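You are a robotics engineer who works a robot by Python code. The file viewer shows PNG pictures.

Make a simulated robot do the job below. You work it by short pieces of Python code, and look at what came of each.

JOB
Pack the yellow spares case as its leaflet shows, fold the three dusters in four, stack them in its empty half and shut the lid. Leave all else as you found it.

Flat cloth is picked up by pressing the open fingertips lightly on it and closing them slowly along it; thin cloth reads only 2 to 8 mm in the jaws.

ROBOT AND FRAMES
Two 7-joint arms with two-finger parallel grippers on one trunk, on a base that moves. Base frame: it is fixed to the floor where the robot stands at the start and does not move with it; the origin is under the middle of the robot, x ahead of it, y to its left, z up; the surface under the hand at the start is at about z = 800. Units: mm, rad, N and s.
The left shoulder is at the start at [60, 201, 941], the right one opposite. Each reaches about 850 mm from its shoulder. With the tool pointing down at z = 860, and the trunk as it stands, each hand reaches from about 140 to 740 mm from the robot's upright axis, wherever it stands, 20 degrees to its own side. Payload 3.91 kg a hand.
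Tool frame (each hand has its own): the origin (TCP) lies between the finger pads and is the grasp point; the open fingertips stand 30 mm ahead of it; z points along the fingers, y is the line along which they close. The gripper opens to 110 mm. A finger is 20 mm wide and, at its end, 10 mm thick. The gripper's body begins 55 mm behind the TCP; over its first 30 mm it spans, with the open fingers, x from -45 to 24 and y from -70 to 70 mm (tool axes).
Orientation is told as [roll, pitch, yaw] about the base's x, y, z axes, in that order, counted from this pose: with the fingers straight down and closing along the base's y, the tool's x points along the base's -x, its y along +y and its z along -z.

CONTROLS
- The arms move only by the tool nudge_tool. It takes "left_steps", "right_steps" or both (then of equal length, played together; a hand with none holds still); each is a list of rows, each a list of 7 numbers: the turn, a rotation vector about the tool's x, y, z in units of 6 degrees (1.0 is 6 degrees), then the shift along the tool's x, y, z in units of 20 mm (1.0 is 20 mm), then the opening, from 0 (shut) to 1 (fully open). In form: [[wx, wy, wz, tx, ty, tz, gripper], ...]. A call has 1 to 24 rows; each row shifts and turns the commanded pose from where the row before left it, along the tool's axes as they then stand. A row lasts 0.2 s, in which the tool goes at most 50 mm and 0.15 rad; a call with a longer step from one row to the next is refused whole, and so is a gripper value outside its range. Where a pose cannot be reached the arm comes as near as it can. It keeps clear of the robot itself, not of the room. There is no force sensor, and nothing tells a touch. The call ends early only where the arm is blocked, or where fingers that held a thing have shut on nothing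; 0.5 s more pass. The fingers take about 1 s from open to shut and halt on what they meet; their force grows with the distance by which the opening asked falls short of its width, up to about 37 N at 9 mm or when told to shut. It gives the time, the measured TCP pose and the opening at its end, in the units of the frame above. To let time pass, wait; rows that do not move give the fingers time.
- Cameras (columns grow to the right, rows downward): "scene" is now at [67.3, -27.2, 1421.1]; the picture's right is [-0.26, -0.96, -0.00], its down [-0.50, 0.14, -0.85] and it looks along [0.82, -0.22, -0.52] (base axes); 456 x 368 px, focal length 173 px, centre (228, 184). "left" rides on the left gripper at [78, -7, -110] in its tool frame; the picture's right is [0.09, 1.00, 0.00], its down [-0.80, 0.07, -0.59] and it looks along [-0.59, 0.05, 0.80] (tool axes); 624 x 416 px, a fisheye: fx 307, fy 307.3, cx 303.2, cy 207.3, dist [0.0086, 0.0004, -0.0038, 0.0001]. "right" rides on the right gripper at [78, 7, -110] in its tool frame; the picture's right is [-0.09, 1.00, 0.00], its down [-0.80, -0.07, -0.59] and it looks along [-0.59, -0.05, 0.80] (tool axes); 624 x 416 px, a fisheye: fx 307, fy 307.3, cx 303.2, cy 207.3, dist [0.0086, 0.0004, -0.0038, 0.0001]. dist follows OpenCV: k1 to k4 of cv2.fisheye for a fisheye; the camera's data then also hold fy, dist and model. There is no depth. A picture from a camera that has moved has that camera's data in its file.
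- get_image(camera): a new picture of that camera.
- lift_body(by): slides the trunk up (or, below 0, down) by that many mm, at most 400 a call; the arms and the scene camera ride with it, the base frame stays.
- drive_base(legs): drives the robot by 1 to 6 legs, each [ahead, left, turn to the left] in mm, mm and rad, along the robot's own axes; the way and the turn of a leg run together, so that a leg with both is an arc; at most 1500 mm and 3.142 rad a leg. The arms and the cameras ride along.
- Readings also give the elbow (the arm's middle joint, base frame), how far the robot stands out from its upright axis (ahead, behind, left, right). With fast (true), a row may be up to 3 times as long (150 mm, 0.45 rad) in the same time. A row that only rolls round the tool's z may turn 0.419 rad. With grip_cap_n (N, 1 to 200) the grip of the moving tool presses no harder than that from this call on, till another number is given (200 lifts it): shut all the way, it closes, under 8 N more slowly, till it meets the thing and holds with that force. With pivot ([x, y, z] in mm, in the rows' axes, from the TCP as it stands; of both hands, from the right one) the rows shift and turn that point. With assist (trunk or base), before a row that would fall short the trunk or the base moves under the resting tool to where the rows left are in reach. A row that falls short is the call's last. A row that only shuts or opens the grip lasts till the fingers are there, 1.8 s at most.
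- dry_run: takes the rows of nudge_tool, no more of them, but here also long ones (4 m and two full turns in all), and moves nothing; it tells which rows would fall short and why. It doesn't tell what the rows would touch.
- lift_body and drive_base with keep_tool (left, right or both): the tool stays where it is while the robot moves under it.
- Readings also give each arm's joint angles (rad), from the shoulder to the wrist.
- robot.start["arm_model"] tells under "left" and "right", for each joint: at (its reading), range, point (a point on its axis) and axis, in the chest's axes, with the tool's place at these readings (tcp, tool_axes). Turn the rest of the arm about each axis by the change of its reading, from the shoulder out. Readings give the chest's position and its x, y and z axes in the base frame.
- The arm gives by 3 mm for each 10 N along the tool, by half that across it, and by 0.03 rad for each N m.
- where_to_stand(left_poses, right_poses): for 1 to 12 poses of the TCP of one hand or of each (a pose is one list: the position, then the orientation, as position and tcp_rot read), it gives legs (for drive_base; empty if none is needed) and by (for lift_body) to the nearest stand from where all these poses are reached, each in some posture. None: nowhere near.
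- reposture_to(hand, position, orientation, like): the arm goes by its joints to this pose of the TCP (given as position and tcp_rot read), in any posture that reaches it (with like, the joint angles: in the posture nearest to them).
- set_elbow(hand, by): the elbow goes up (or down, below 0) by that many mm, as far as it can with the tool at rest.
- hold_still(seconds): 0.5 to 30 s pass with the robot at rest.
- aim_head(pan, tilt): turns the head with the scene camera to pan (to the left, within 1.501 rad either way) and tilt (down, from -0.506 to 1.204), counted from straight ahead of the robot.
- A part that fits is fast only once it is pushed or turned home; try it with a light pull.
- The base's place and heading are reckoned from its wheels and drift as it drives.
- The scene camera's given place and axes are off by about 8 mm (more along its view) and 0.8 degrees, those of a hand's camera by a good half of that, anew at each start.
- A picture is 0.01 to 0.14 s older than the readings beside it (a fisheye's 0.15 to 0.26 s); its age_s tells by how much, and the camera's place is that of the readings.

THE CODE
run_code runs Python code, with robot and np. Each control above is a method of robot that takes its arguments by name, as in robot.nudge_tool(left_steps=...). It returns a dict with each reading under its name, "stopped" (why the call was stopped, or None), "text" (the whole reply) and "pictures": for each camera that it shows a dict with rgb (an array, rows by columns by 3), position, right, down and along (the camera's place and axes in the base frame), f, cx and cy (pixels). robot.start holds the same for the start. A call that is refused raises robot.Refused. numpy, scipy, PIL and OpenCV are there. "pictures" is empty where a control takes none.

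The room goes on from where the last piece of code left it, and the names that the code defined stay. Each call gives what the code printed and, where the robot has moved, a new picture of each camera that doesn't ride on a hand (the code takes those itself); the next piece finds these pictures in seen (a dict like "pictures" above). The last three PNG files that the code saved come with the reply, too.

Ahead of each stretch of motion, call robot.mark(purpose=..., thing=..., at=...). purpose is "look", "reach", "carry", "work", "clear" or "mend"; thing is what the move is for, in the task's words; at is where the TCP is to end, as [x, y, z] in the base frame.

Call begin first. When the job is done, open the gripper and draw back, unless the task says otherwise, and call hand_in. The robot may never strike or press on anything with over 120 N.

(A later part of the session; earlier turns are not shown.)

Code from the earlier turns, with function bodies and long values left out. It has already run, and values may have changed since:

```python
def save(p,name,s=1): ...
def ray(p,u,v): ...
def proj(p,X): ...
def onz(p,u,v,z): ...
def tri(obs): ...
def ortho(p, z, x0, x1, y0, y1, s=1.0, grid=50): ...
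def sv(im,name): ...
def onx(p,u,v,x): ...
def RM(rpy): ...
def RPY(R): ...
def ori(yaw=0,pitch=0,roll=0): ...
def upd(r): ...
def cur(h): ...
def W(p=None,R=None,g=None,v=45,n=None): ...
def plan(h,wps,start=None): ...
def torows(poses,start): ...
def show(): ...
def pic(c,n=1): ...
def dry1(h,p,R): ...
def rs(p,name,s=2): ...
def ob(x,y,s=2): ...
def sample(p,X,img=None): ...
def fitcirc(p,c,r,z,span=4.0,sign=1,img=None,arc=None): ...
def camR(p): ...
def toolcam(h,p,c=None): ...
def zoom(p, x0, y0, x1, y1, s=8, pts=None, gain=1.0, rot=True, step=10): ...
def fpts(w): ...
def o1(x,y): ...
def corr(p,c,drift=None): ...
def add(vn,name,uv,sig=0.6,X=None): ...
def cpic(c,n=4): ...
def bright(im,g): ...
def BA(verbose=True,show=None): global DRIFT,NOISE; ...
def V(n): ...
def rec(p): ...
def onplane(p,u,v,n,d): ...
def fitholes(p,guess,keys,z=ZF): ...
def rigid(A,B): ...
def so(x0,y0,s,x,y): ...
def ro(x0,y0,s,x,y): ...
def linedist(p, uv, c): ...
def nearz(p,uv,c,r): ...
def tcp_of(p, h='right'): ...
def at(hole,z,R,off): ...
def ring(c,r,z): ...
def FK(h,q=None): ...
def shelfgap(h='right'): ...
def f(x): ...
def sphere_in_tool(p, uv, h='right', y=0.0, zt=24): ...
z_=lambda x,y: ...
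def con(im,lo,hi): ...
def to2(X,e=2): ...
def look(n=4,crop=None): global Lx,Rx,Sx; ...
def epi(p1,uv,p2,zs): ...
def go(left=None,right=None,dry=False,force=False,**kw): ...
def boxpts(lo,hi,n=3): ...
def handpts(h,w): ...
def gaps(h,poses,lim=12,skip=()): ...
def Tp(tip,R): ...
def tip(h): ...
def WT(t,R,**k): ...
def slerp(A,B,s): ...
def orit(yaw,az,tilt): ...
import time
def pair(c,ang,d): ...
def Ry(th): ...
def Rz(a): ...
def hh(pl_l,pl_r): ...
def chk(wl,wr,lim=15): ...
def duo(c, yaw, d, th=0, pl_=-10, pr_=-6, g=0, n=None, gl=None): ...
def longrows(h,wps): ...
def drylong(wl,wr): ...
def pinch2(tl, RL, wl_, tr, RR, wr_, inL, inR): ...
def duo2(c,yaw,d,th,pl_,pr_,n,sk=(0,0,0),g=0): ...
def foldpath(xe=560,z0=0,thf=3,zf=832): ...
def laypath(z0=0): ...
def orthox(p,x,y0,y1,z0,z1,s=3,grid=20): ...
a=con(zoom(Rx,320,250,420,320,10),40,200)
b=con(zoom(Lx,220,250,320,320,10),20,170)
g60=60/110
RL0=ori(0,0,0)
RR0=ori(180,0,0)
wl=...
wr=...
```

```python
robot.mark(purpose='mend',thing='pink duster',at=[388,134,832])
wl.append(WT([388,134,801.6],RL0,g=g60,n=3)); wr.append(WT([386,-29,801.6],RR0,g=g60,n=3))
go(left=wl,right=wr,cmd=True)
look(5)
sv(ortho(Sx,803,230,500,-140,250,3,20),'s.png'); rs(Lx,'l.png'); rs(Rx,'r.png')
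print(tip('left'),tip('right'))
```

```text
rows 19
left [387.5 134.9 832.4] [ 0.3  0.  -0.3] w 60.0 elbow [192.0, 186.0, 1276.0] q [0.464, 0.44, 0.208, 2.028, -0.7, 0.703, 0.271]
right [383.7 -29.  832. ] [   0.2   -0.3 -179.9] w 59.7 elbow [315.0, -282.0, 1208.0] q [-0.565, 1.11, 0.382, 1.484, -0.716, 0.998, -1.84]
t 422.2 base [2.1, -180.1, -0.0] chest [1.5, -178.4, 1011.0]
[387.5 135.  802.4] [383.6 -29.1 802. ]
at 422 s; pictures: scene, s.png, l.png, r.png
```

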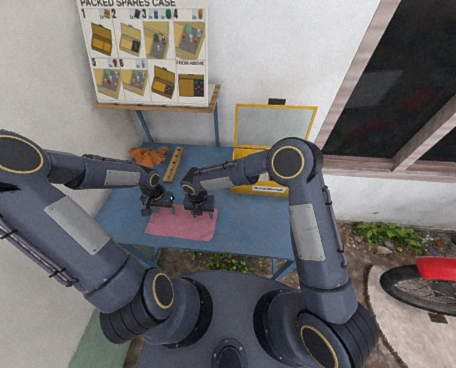

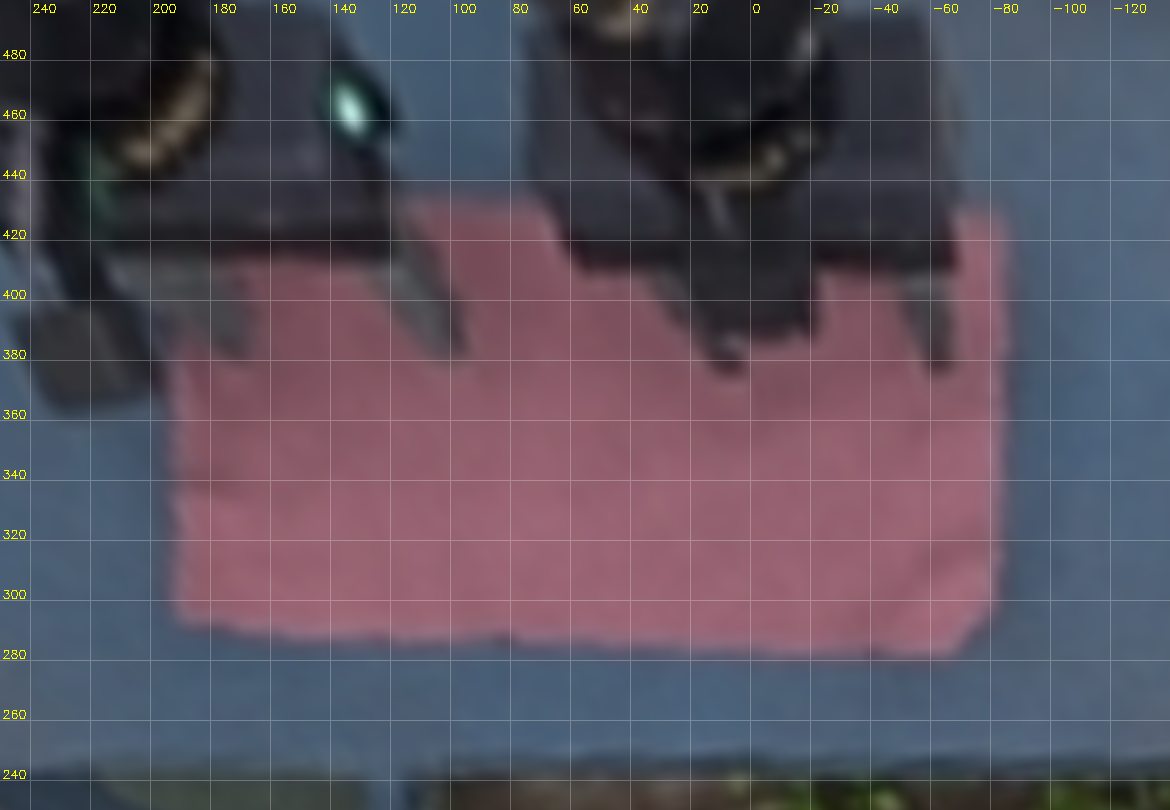

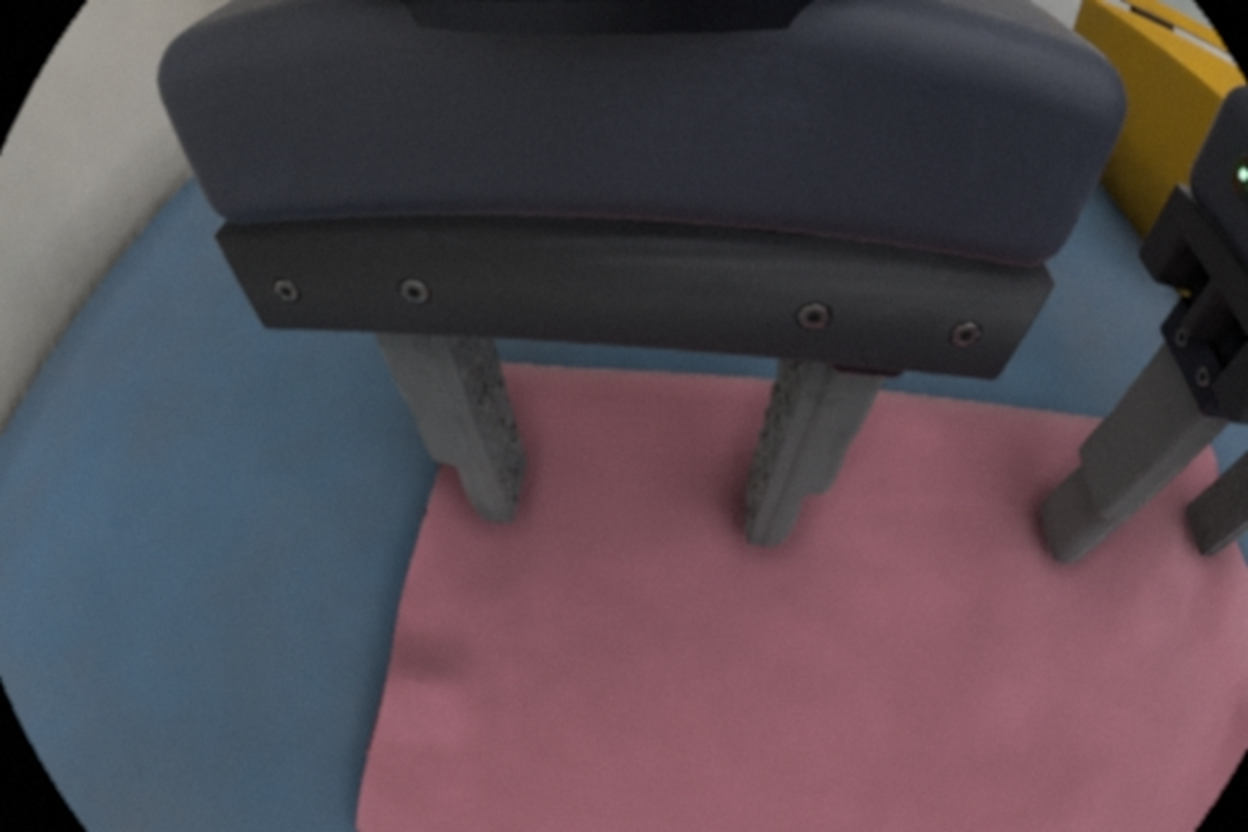

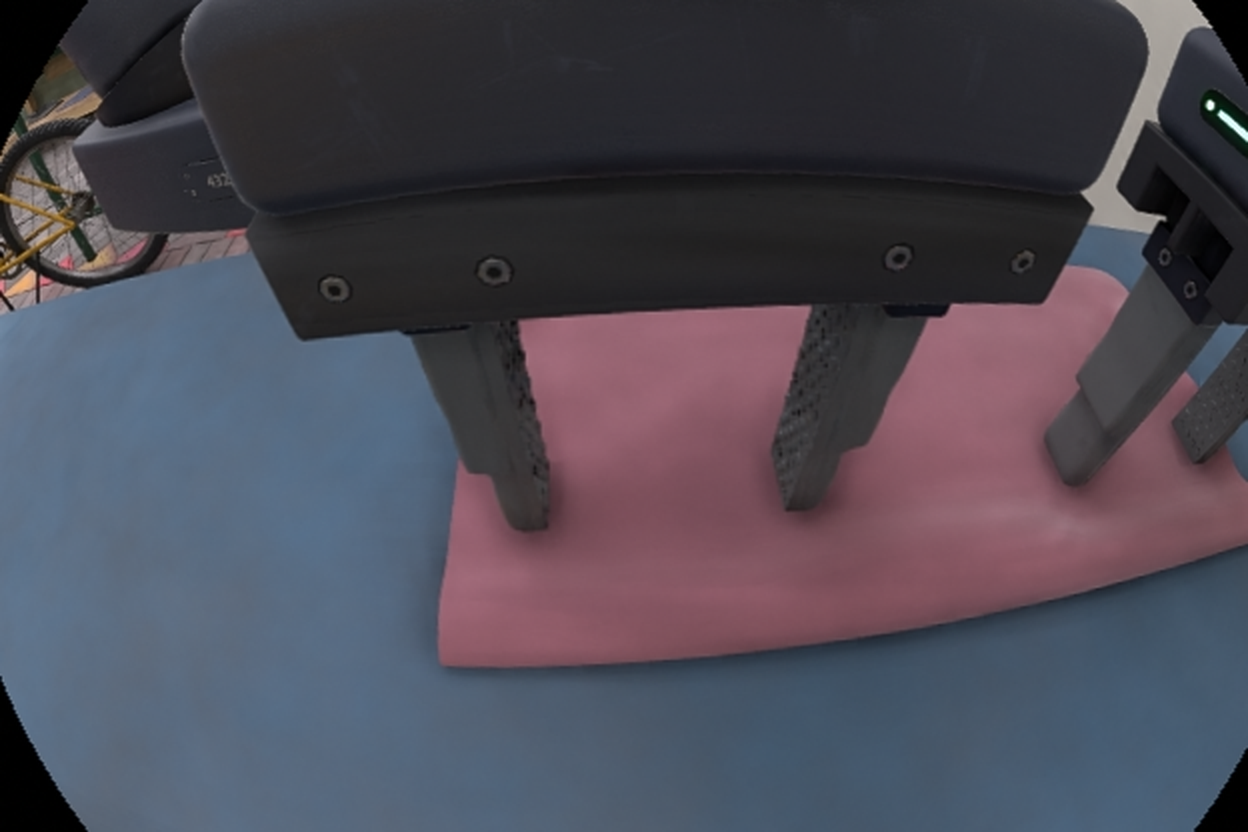

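```python
for uv in [(442,665),(700,657),(1000,608),(1240,545)]:
    print(onz(Rx,*ob(*uv),802),onz(Rx,*ob(*uv),805))
for uv in [(520,365),(900,392),(1100,418)]:
    print(onz(Lx,*ob(*uv),806),onz(Lx,*ob(*uv),810))
sv(con(zoom(Rx,200,220,400,350,6),40,190),'z.png')
sv(con(zoom(Sx,135,200,225,250,12,rot=False),40,190),'s.png')
```

```text
[427.8 -84.6 802. ] [428.6 -83.7 805. ]
[428.8 -24.3 802. ] [429.6 -24.7 805. ]
[428.9  56.1 802. ] [429.6  54.  805. ]
[432.1 172.2 802. ] [432.7 167.6 805. ]
[431.4 175.  806. ] [428.  173.6 810. ]
[431.5  55.8 806. ] [428.1  57.8 810. ]
[428.4 -25.  806. ] [425.  -20.7 810. ]
at 422 s; pictures: z.png, s.png
```

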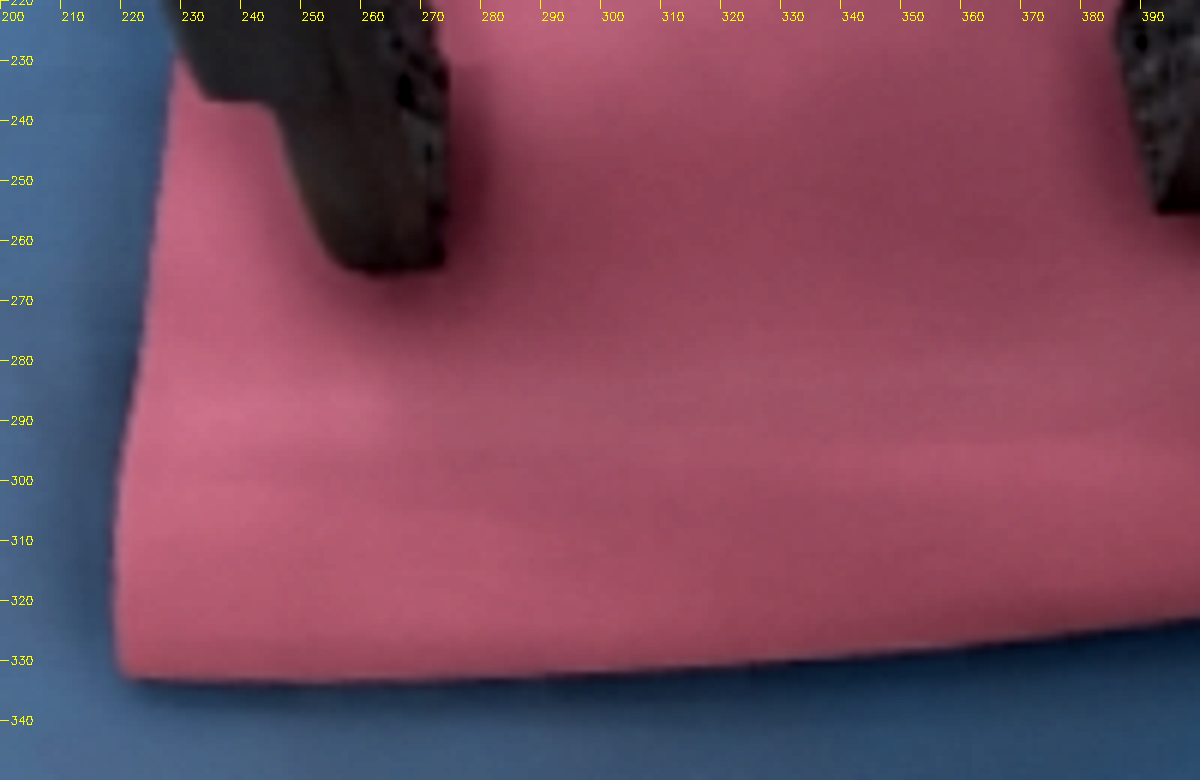

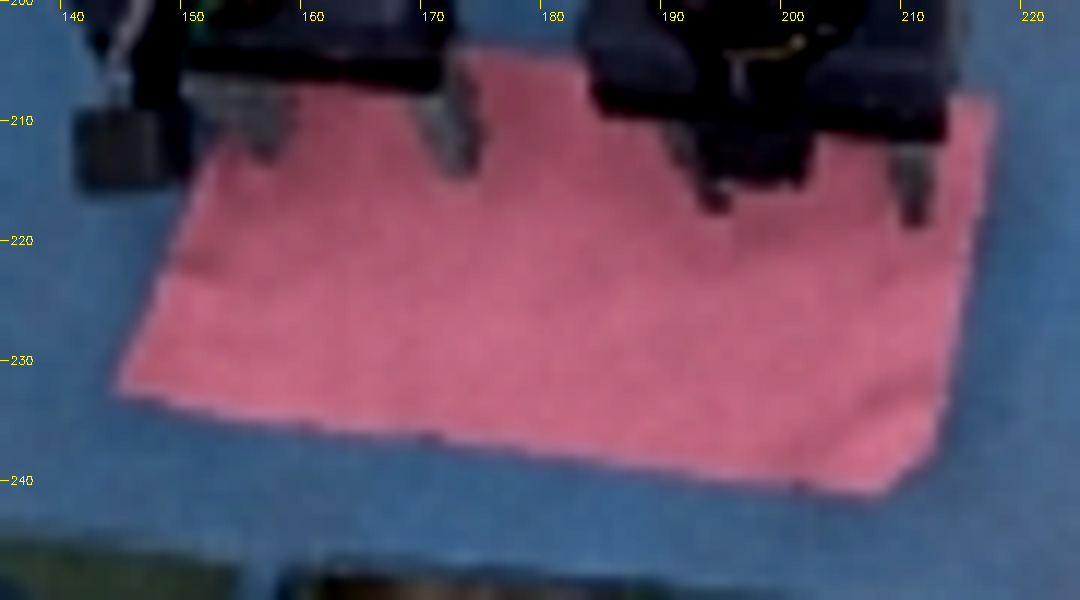

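```python
RLp=ori(-1,-11,4.5); RRp=ori(179,-3,0)
wl=[WT([386,134,820],RL0,g=g60,n=2),WT([335,100,838],ori(-1,-7,2),g=56/110,n=2),WT([319,-60,838],RLp,g=52/110,n=5)]
wr=[WT([387,-30,820],RR0,g=g60,n=2),WT([412,-58,838],RRp,g=48/110,n=2),WT([414,-68,838],RRp,g=40/110,n=5)]
chk(wl,wr,20)
robot.mark(purpose='reach',thing='pink duster',at=[313,-60,832])
go(left=wl,right=wr,cmd=True)
look(5)
rs(Lx,'l.png'); rs(Rx,'r.png')
a=ortho(Lx,803,270,450,-120,10,4,10); b=ortho(Rx,803,270,450,-120,10,4,10)
sv(np.hstack([a,b]),'z.png')
print(tip('left'),tip('right'))
```

```text
n 9 9 L {} R {} hands (9.4, 4)
rows 9
left [311.8 -61.6 866.1] [  4.7 -11.3  -1.4] w 52.8 elbow [198.0, 105.0, 1310.0] q [-0.166, 0.421, 0.365, 2.398, -1.093, 0.71, 1.44]
right [414.  -68.4 867.5] [ -0.3  -3.1 179.2] w 39.5 elbow [319.0, -325.0, 1220.0] q [-0.45, 1.025, 0.421, 1.468, -0.656, 1.096, -1.97]
t 424.6 base [2.1, -180.1, -0.0] chest [2.0, -178.7, 1011.6]
[317.7 -59.3 836.8] [412.4 -68.2 837.5]
at 425 s; pictures: scene, l.png, r.png, z.png
```

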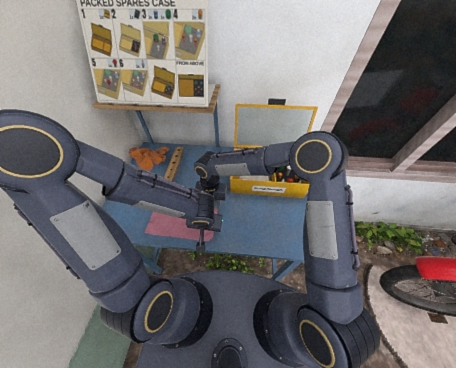

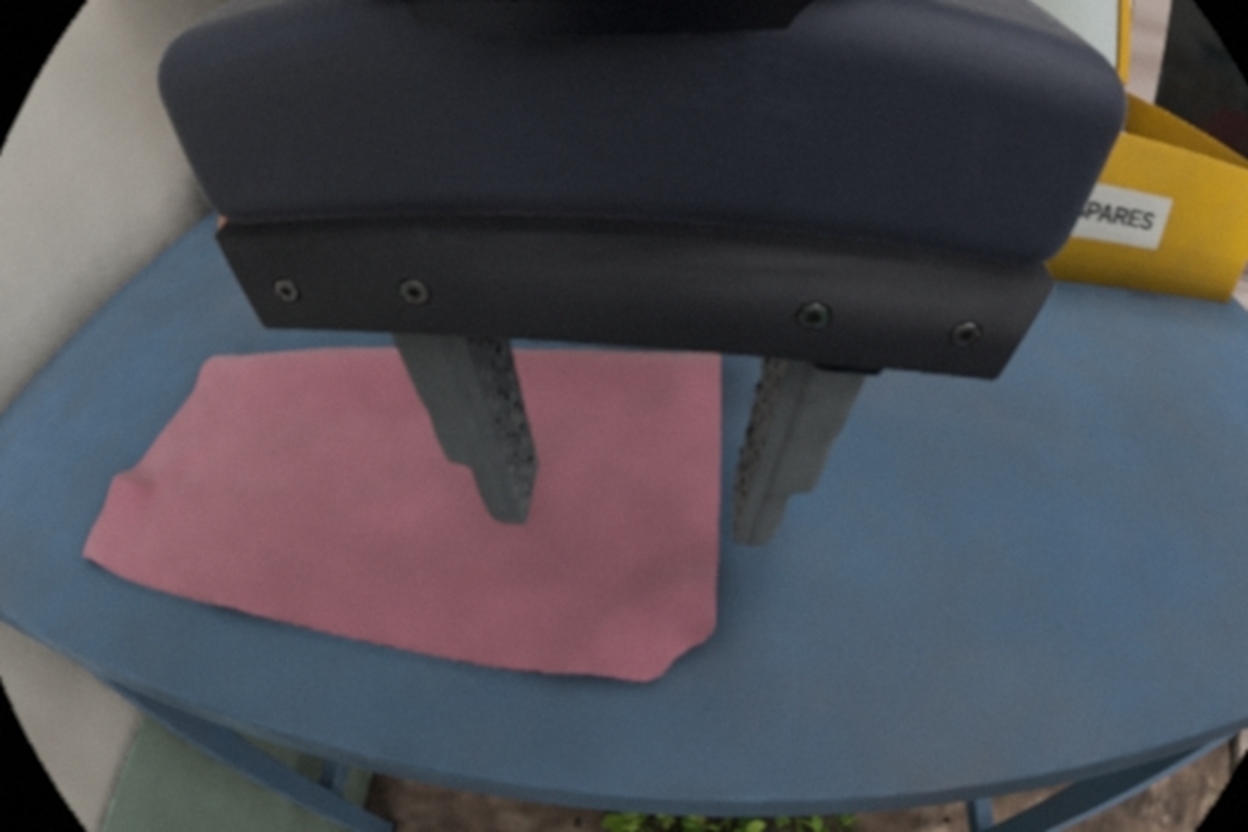

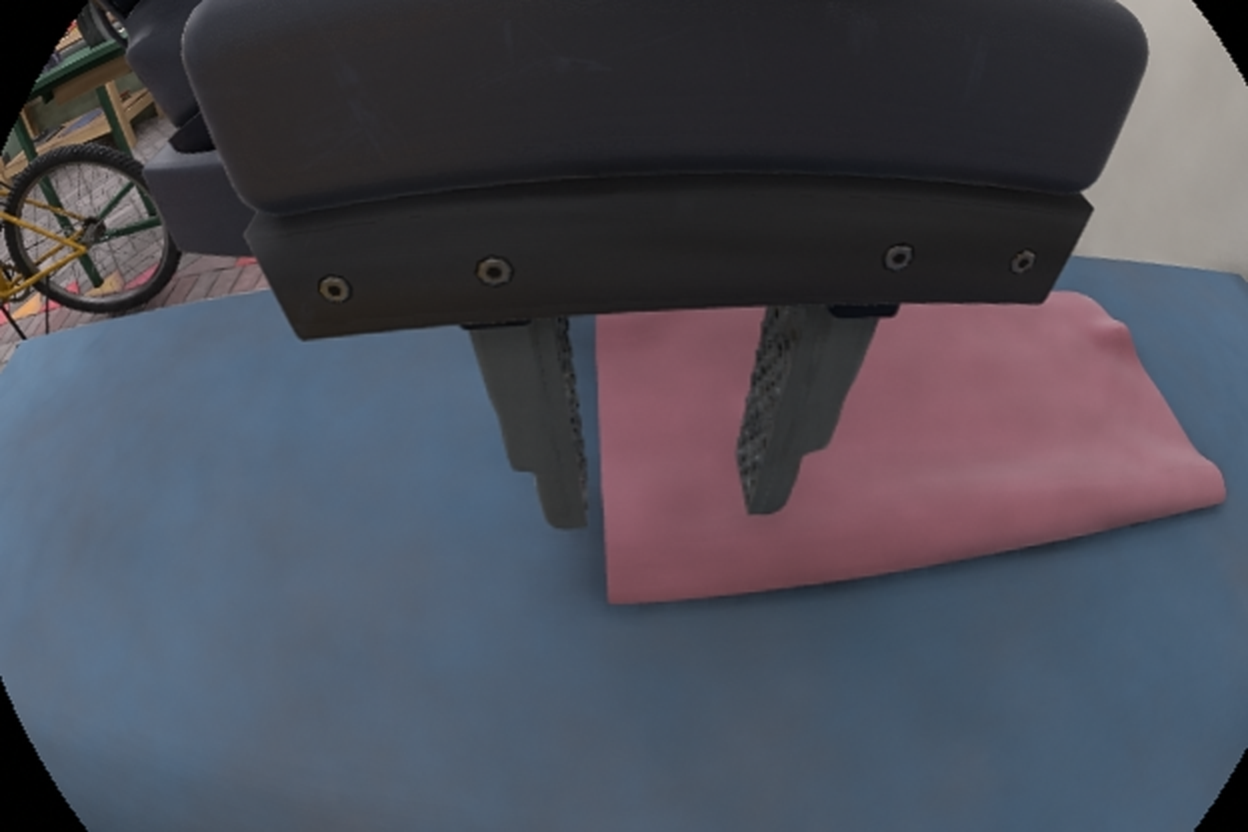

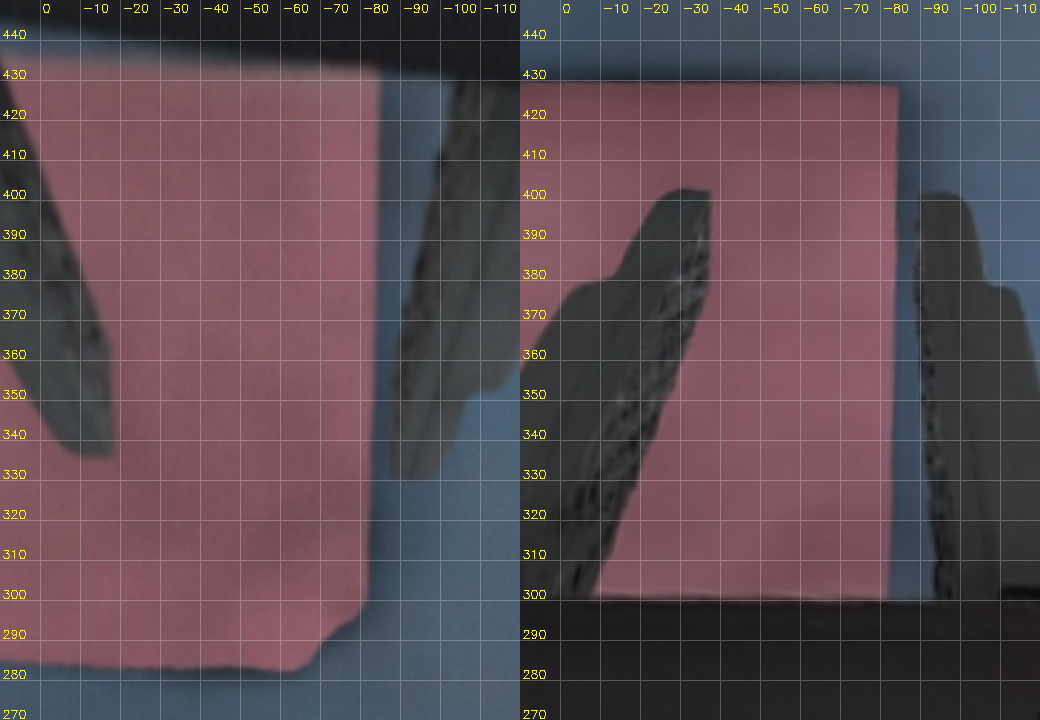

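```python
inv=Rz(-1)@np.array([0,1.,0])
tl=np.array([320,-60,802.]); tr=np.array([414,-68,799.8])
L,R_,el,er=pinch2(tl,RLp,52,tr,RRp,40,inv,inv)
chk(L,R_,15)
robot.mark(purpose='reach',thing='pink duster',at=[314,-38,831])
go(left=L,right=R_,cmd=True)
look(4)
rs(Lx,'l.png'); rs(Rx,'r.png')
print(tip('left'),tip('right'),el,er)
```

```text
n 13 13 L {} R {} hands (24.6, 1)
rows 13
left [314.4 -41.  833.1] [  4.6 -11.3  -1.7] w 3.4 elbow [221.9, 101.0, 1299.0] q [-0.141, 0.497, 0.244, 2.436, -1.325, 0.602, 1.56]
right [413.8 -52.3 831.7] [ -0.2  -3.  178.8] w 4.6 elbow [330.0, -303.0, 1198.0] q [-0.475, 1.119, 0.393, 1.431, -0.686, 1.042, -1.937]
t 427.5 base [2.1, -180.1, -0.0] chest [1.5, -179.4, 1011.7]
[320.3 -38.8 803.8] [412.2 -52.2 801.7] [320.4 -37.  802. ] [414.3 -51.  799.8]
at 428 s; pictures: scene, l.png, r.png
```

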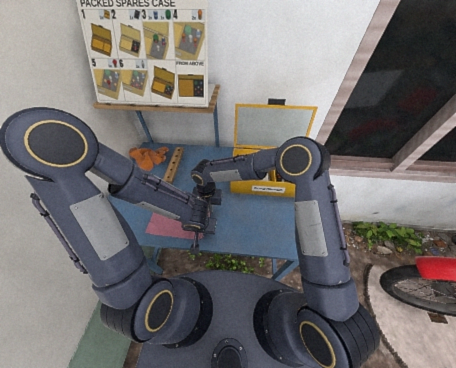

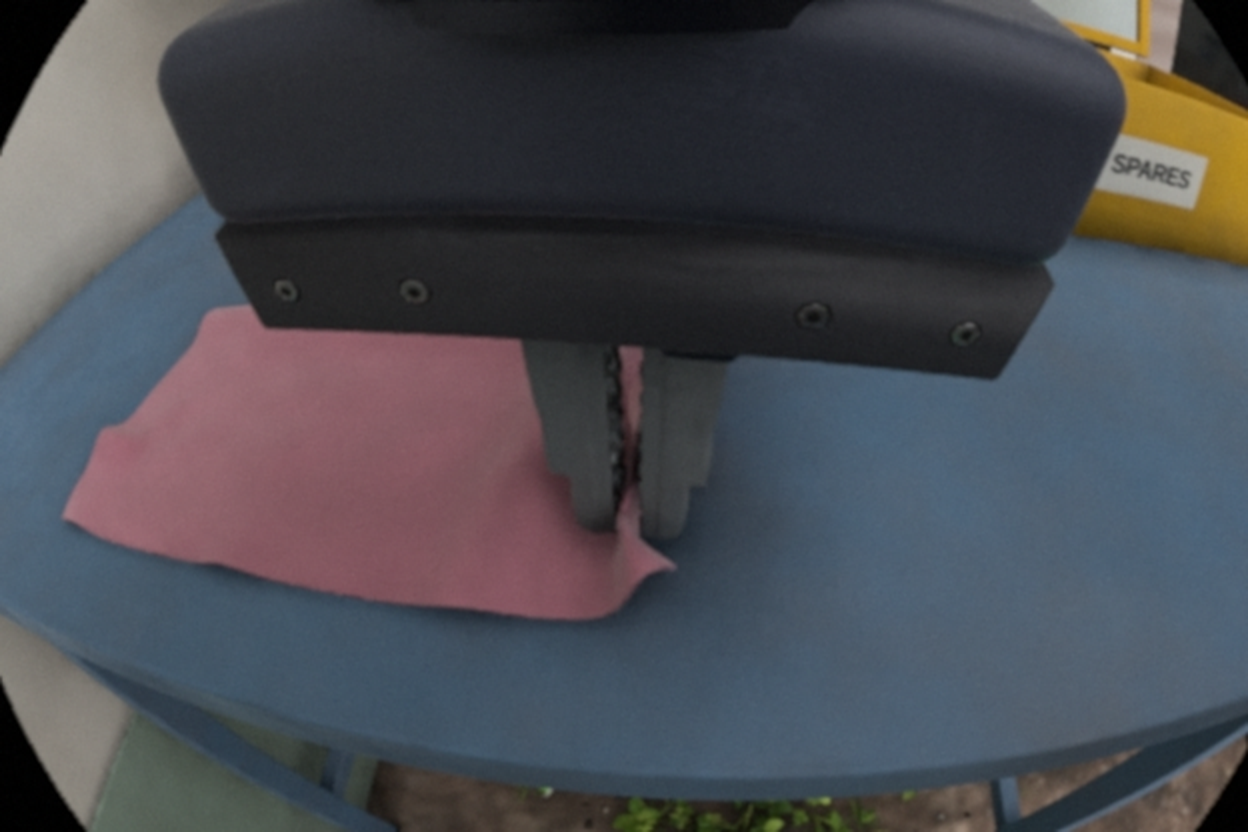

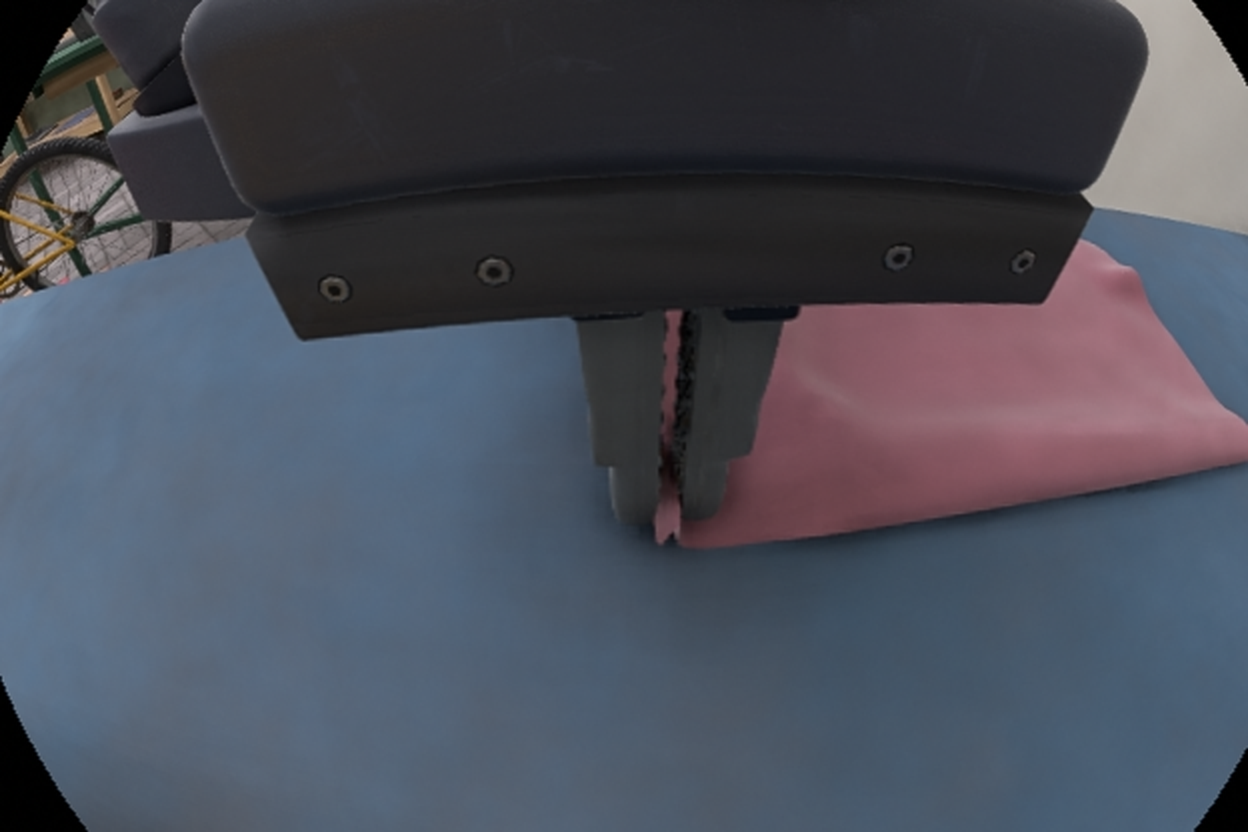

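```python
wl=[WT([320,-33,830],ori(-1,-11,3),g=0,n=2),WT([321,-15,880],ori(-2,-10,1),g=0,n=3)]
wr=[WT([414,-45,833],RRp,g=0,n=2),WT([415,-22,890],ori(178,-5,0),g=0,n=3)]
chk(wl,wr,15)
robot.mark(purpose='carry',thing='pink duster',at=[316,-15,910])
go(left=wl,right=wr,cmd=True)
look(4)
rs(Lx,'l.png'); rs(Rx,'r.png')
print(tip('left'),tip('right'))
```

```text
n 5 5 L {} R {} hands (25.0, 0)
rows 5
left [315.  -14.3 908.5] [  1.1 -10.1  -2.4] w 3.4 elbow [112.0, 138.0, 1325.0] q [0.054, 0.147, 0.391, 2.388, -0.747, 0.705, 0.866]
right [416.  -22.2 919.5] [  0.   -5.2 178. ] w 4.2 elbow [313.0, -296.0, 1218.0] q [-0.541, 1.065, 0.464, 1.239, -0.583, 1.3, -1.976]
t 429.0 base [2.1, -180.1, -0.0] chest [2.0, -178.5, 1011.6]
[320.3 -14.  879. ] [413.3 -22.1 889.6]
at 429 s; pictures: scene, l.png, r.png
```

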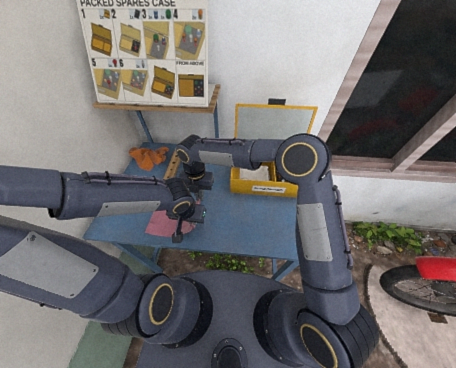

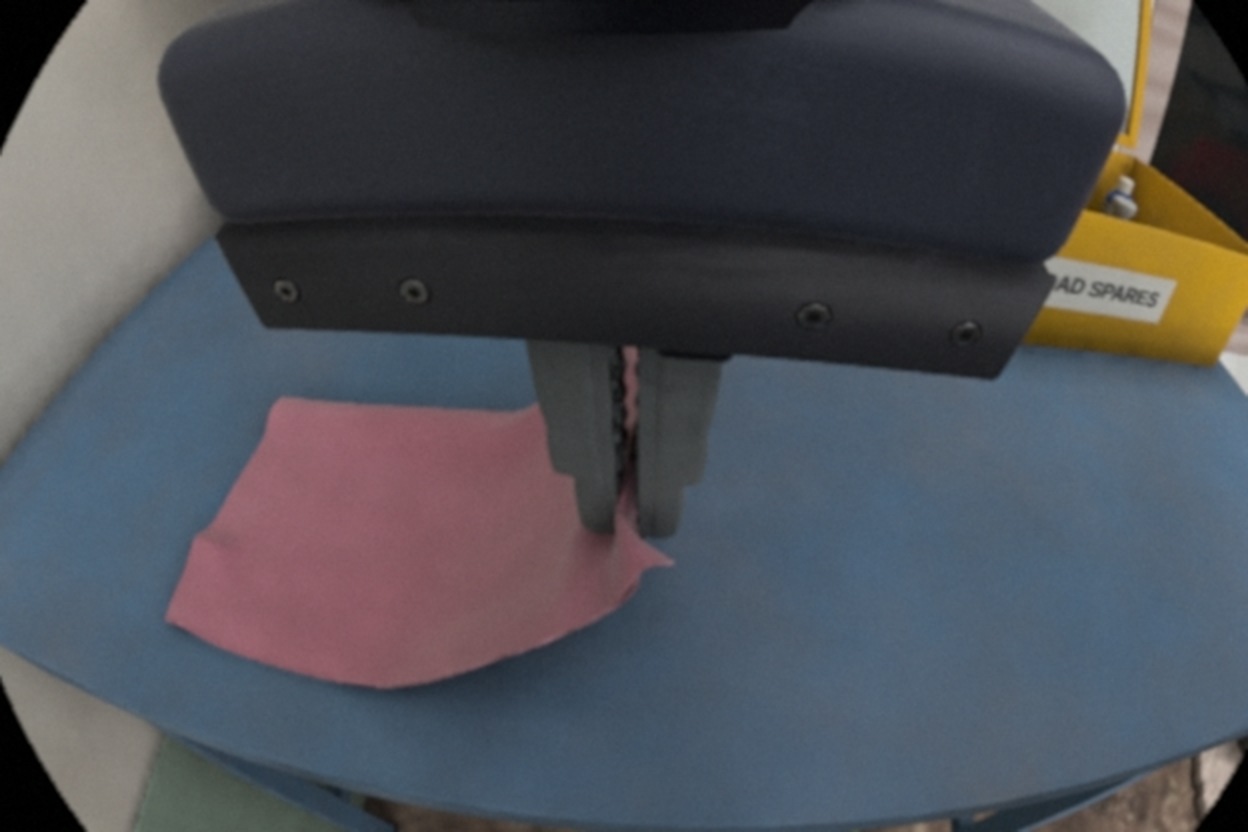

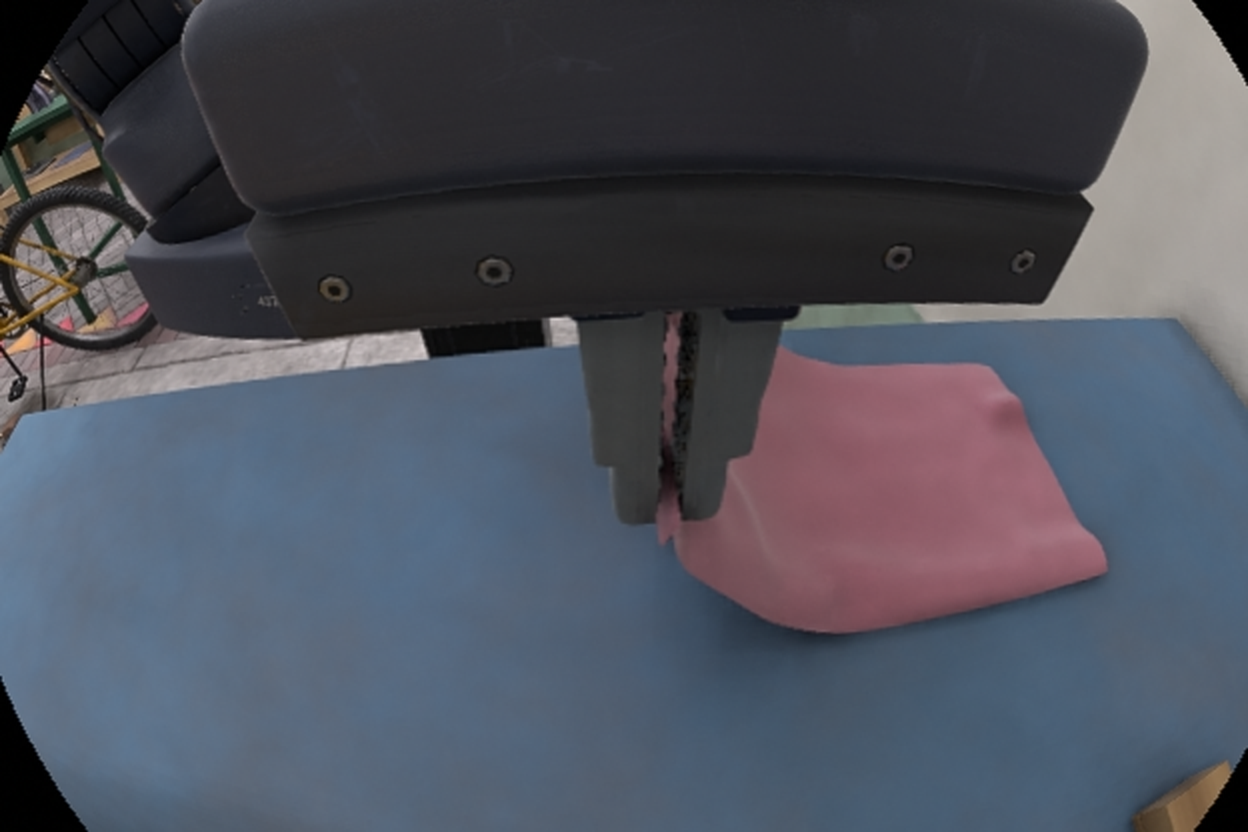

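```python
YC=-242
def carry(YC=-242,d=94,skz=13):
    return [duo2([368,0,955],-6,d,0,-10,-5,2,(0,-2,11)),duo2([378,5,1038],-12,d,2,-10,-6,3,(0,0,skz)),duo2([405,-50,1103],-30,d,8,-10,-6,3,(0,0,skz)),duo2([460,-142,1148],-55,d,16,-9,-7,4,(0,0,skz)),duo2([525,-218,1156],-80,d,22,-8,-8,4,(0,0,skz)),duo2([555,YC,1150],-90,d,22,-7,-9,3,(0,0,skz)),duo2([557,YC,1122],-90,d,20,-6,-10,2,(0,0,skz)),duo2([557,YC,1078],-90,d,16,-6,-10,3,(0,0,skz))]
P=carry(YC)
wl=[p[0] for p in P]; wr=[p[1] for p in P]
chk(wl,wr,25)
go(left=wl,right=wr,dry=True,cmd=True)
def lay2(YC,z0,d=94,skz=13):
    S=[([552,1047],14,-6,-10,(0,0,skz),2),([565,1037],18,-4,-11,(2,0,skz),1),([600,1025],25,-2,-12,(4,0,skz),2),([640,1007],32,-1,-13,(6,0,skz-1),2),([678,980],37,-1,-13,(7,0,skz-2),2)]
    return [duo2([x,YC,z+z0],-90,d,th,a,b,n,sk) for (x,z),th,a,b,sk,n in S]
def fold2(YC,z0,d=94,skz=13,dx=0):
    S=[([696,945],36,-1,-13,(4,0,skz-2),2),([688,906],33,-2,-12,(0,0,skz),2),([655,882],24,-4,-9,(-6,0,skz-4),2),([622,856],17,-5,-8,(-10,0,skz-8),2),([602,832],9,-5,-7,(-12,0,1),2)]
    return [duo2([x+dx*(i>1),YC,z+z0],-90,d,th,a,b,n,sk) for i,((x,z),th,a,b,sk,n) in enumerate(S)]
Q=P+lay2(YC,5)+fold2(YC,9)
print(drylong([p[0] for p in Q],[p[1] for p in Q]))
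chk([p[0] for p in Q],[p[1] for p in Q],20)
```

```text
n 24 24 L {} R {} hands (27.9, 0)
rows 24 every row is in reach
every row is in reach
n 43 43 L {('finger', 'lid0'): (19.5, 35), ('body', 'caseF'): (12.5, 42)} R {('finger', 'lid1'): (18.7, 34), ('body', 'caseF'): (12.6, 42)} hands (22.8, 42)
at 429 s; pictures: scene
```

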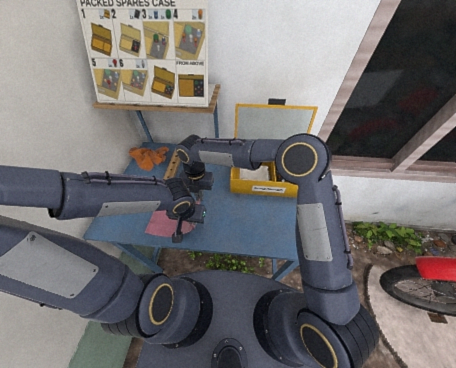

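```python
robot.mark(purpose='carry',thing='pink duster',at=[548,-195,1100])
go(left=wl[:6],right=wr[:6],cmd=True)
time.sleep(1.5)
look(4)
rs(Lx,'l.png'); rs(Rx,'r.png'); sv(zoom(Sx,200,90,330,210,8,rot=False),'s.png')
print(tip('left'),tip('right'))
```

```text
rows 19
left [ 542.  -194.8 1168.7] [ 22.2  -6.6 -92.7] w 3.4 elbow [263.0, 58.0, 1281.0] q [-0.276, 0.665, 0.7, 1.047, -0.841, 1.468, -0.761]
right [ 543.7 -295.6 1182.2] [-21.8  -8.7  93.6] w 4.2 elbow [188.0, -457.0, 1315.0] q [-0.255, 0.407, 0.239, 1.148, -0.414, 1.342, -1.173]
t 433.2 base [2.1, -180.1, -0.0] chest [2.5, -179.9, 1011.9]
[ 553.2 -198.5 1141.1] [ 554.6 -290.7 1154.7]
at 435 s; pictures: scene, l.png, r.png, s.png
```

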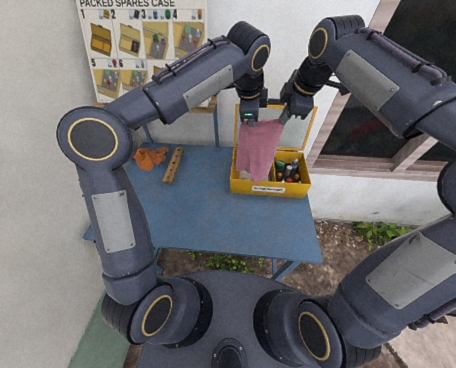

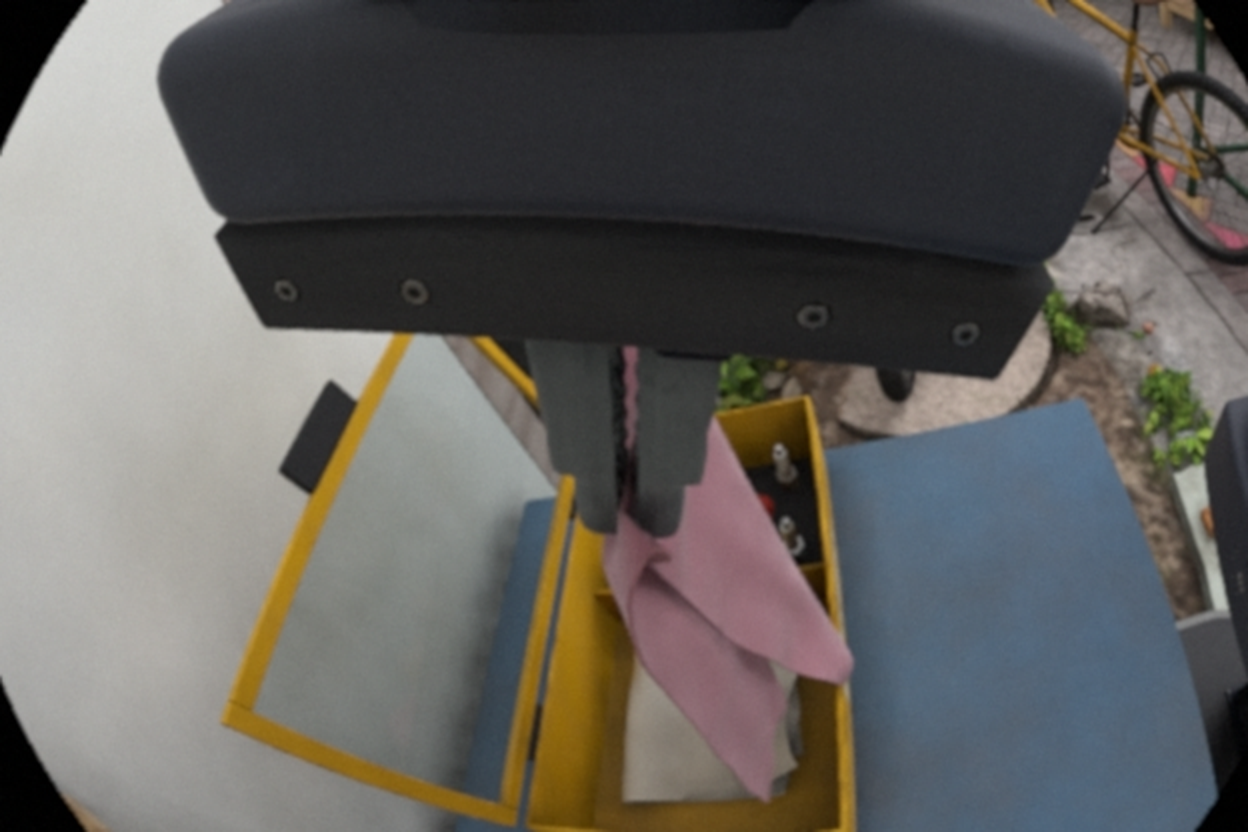

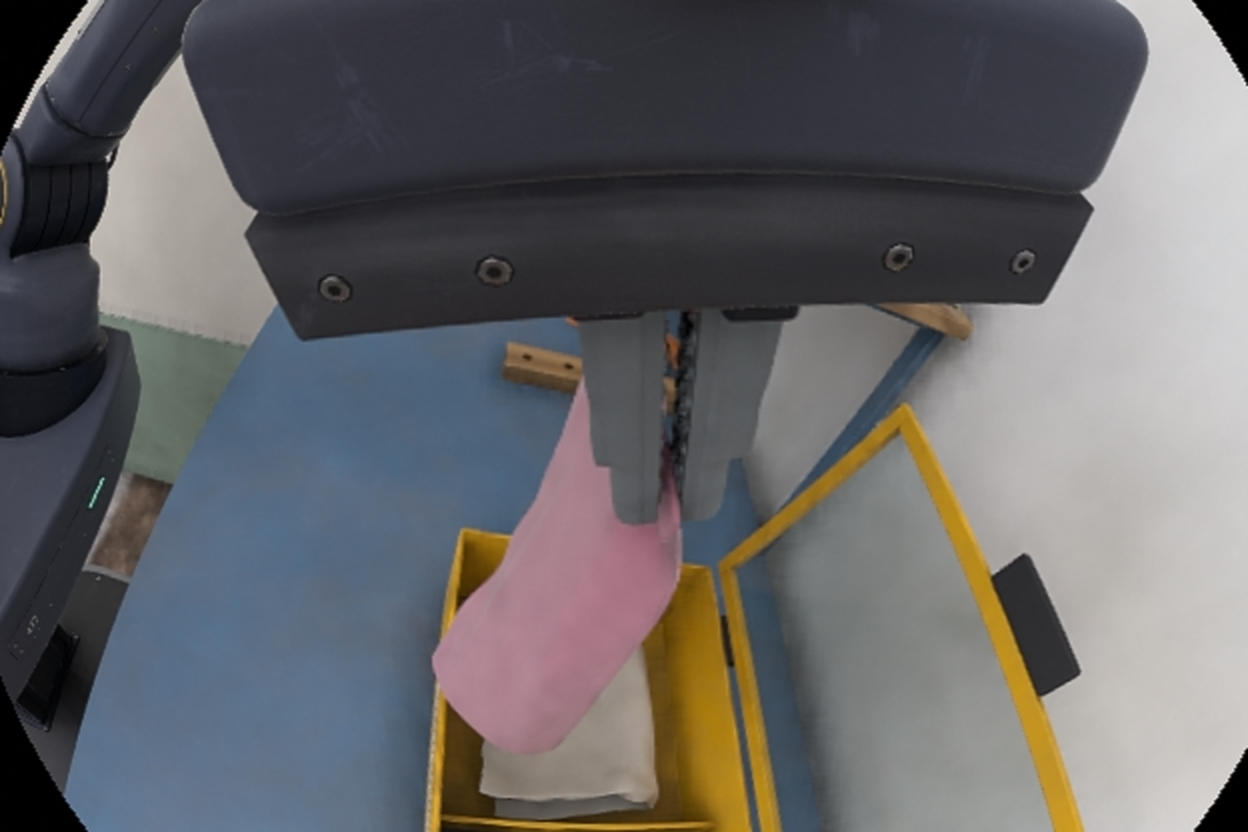

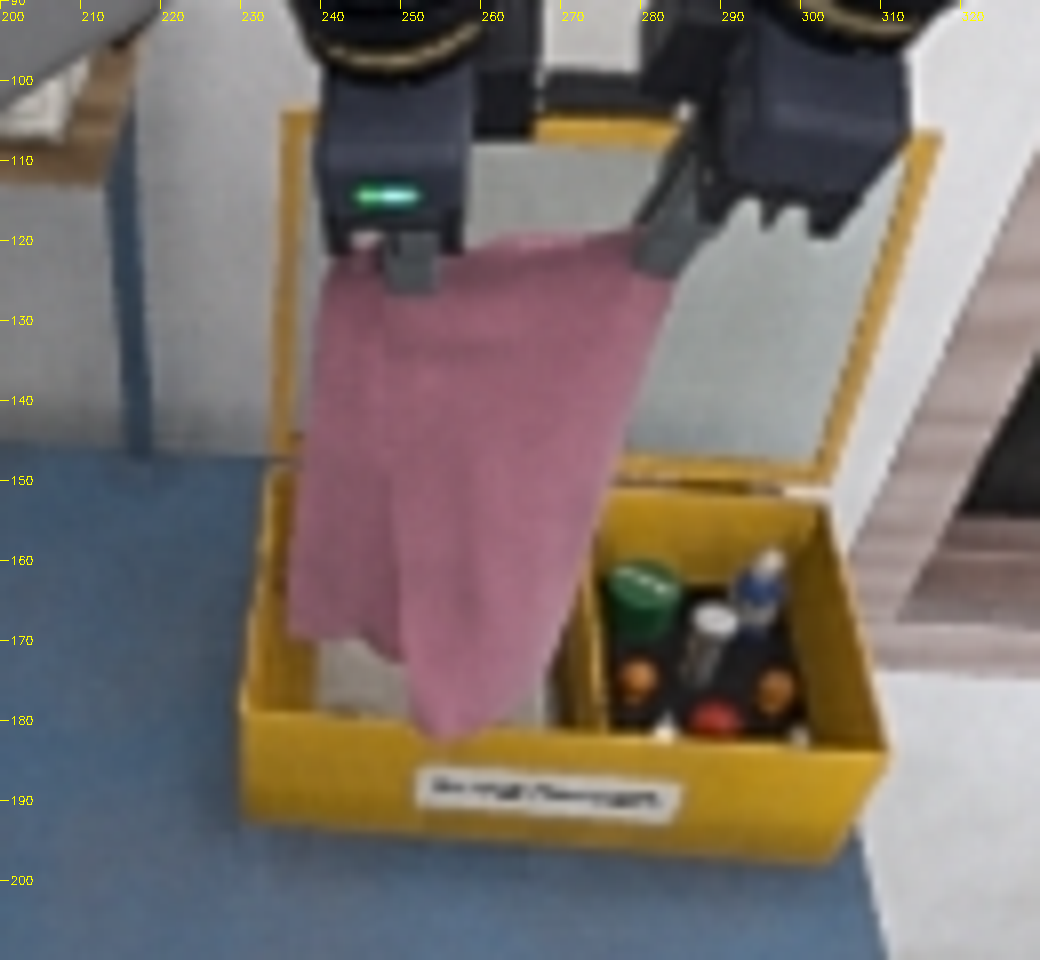

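```python
look(4)
a=con(zoom(Lx,290,240,440,410,6),30,190); b=con(zoom(Rx,200,230,350,400,6),40,230)
sv(np.hstack([a,b]),'z.png'); sv(zoom(Sx,225,110,295,195,12,rot=False),'s.png')
print('near tip',tri([(Lx,*ob(853,662)),(Rx,*ob(433,660)),(Sx,255-.5,182.5-.5)]))
print('near corner',tri([(Lx,*ob(838,685)),(Sx,251.5-.5,179-.5)]))
print('far corner',tri([(Lx,*ob(768,800)),(Sx,236-.5,169.5-.5)]))
print('fold',tri([(Rx,*ob(535,752)),(Sx,266-.5,174-.5)]))
```

```text
near tip (array([ 510.9, -235.5,  898.6]), [0.3, 0.3, 0.1])
near corner (array([ 520.3, -219.4,  908.2]), [0.5, 0.5])
far corner (array([ 560.4, -152.3,  917. ]), [0.3, 0.3])
fold (array([ 580.1, -284.9,  880.8]), [1.6, 1.6])
at 435 s; pictures: z.png, s.png
```

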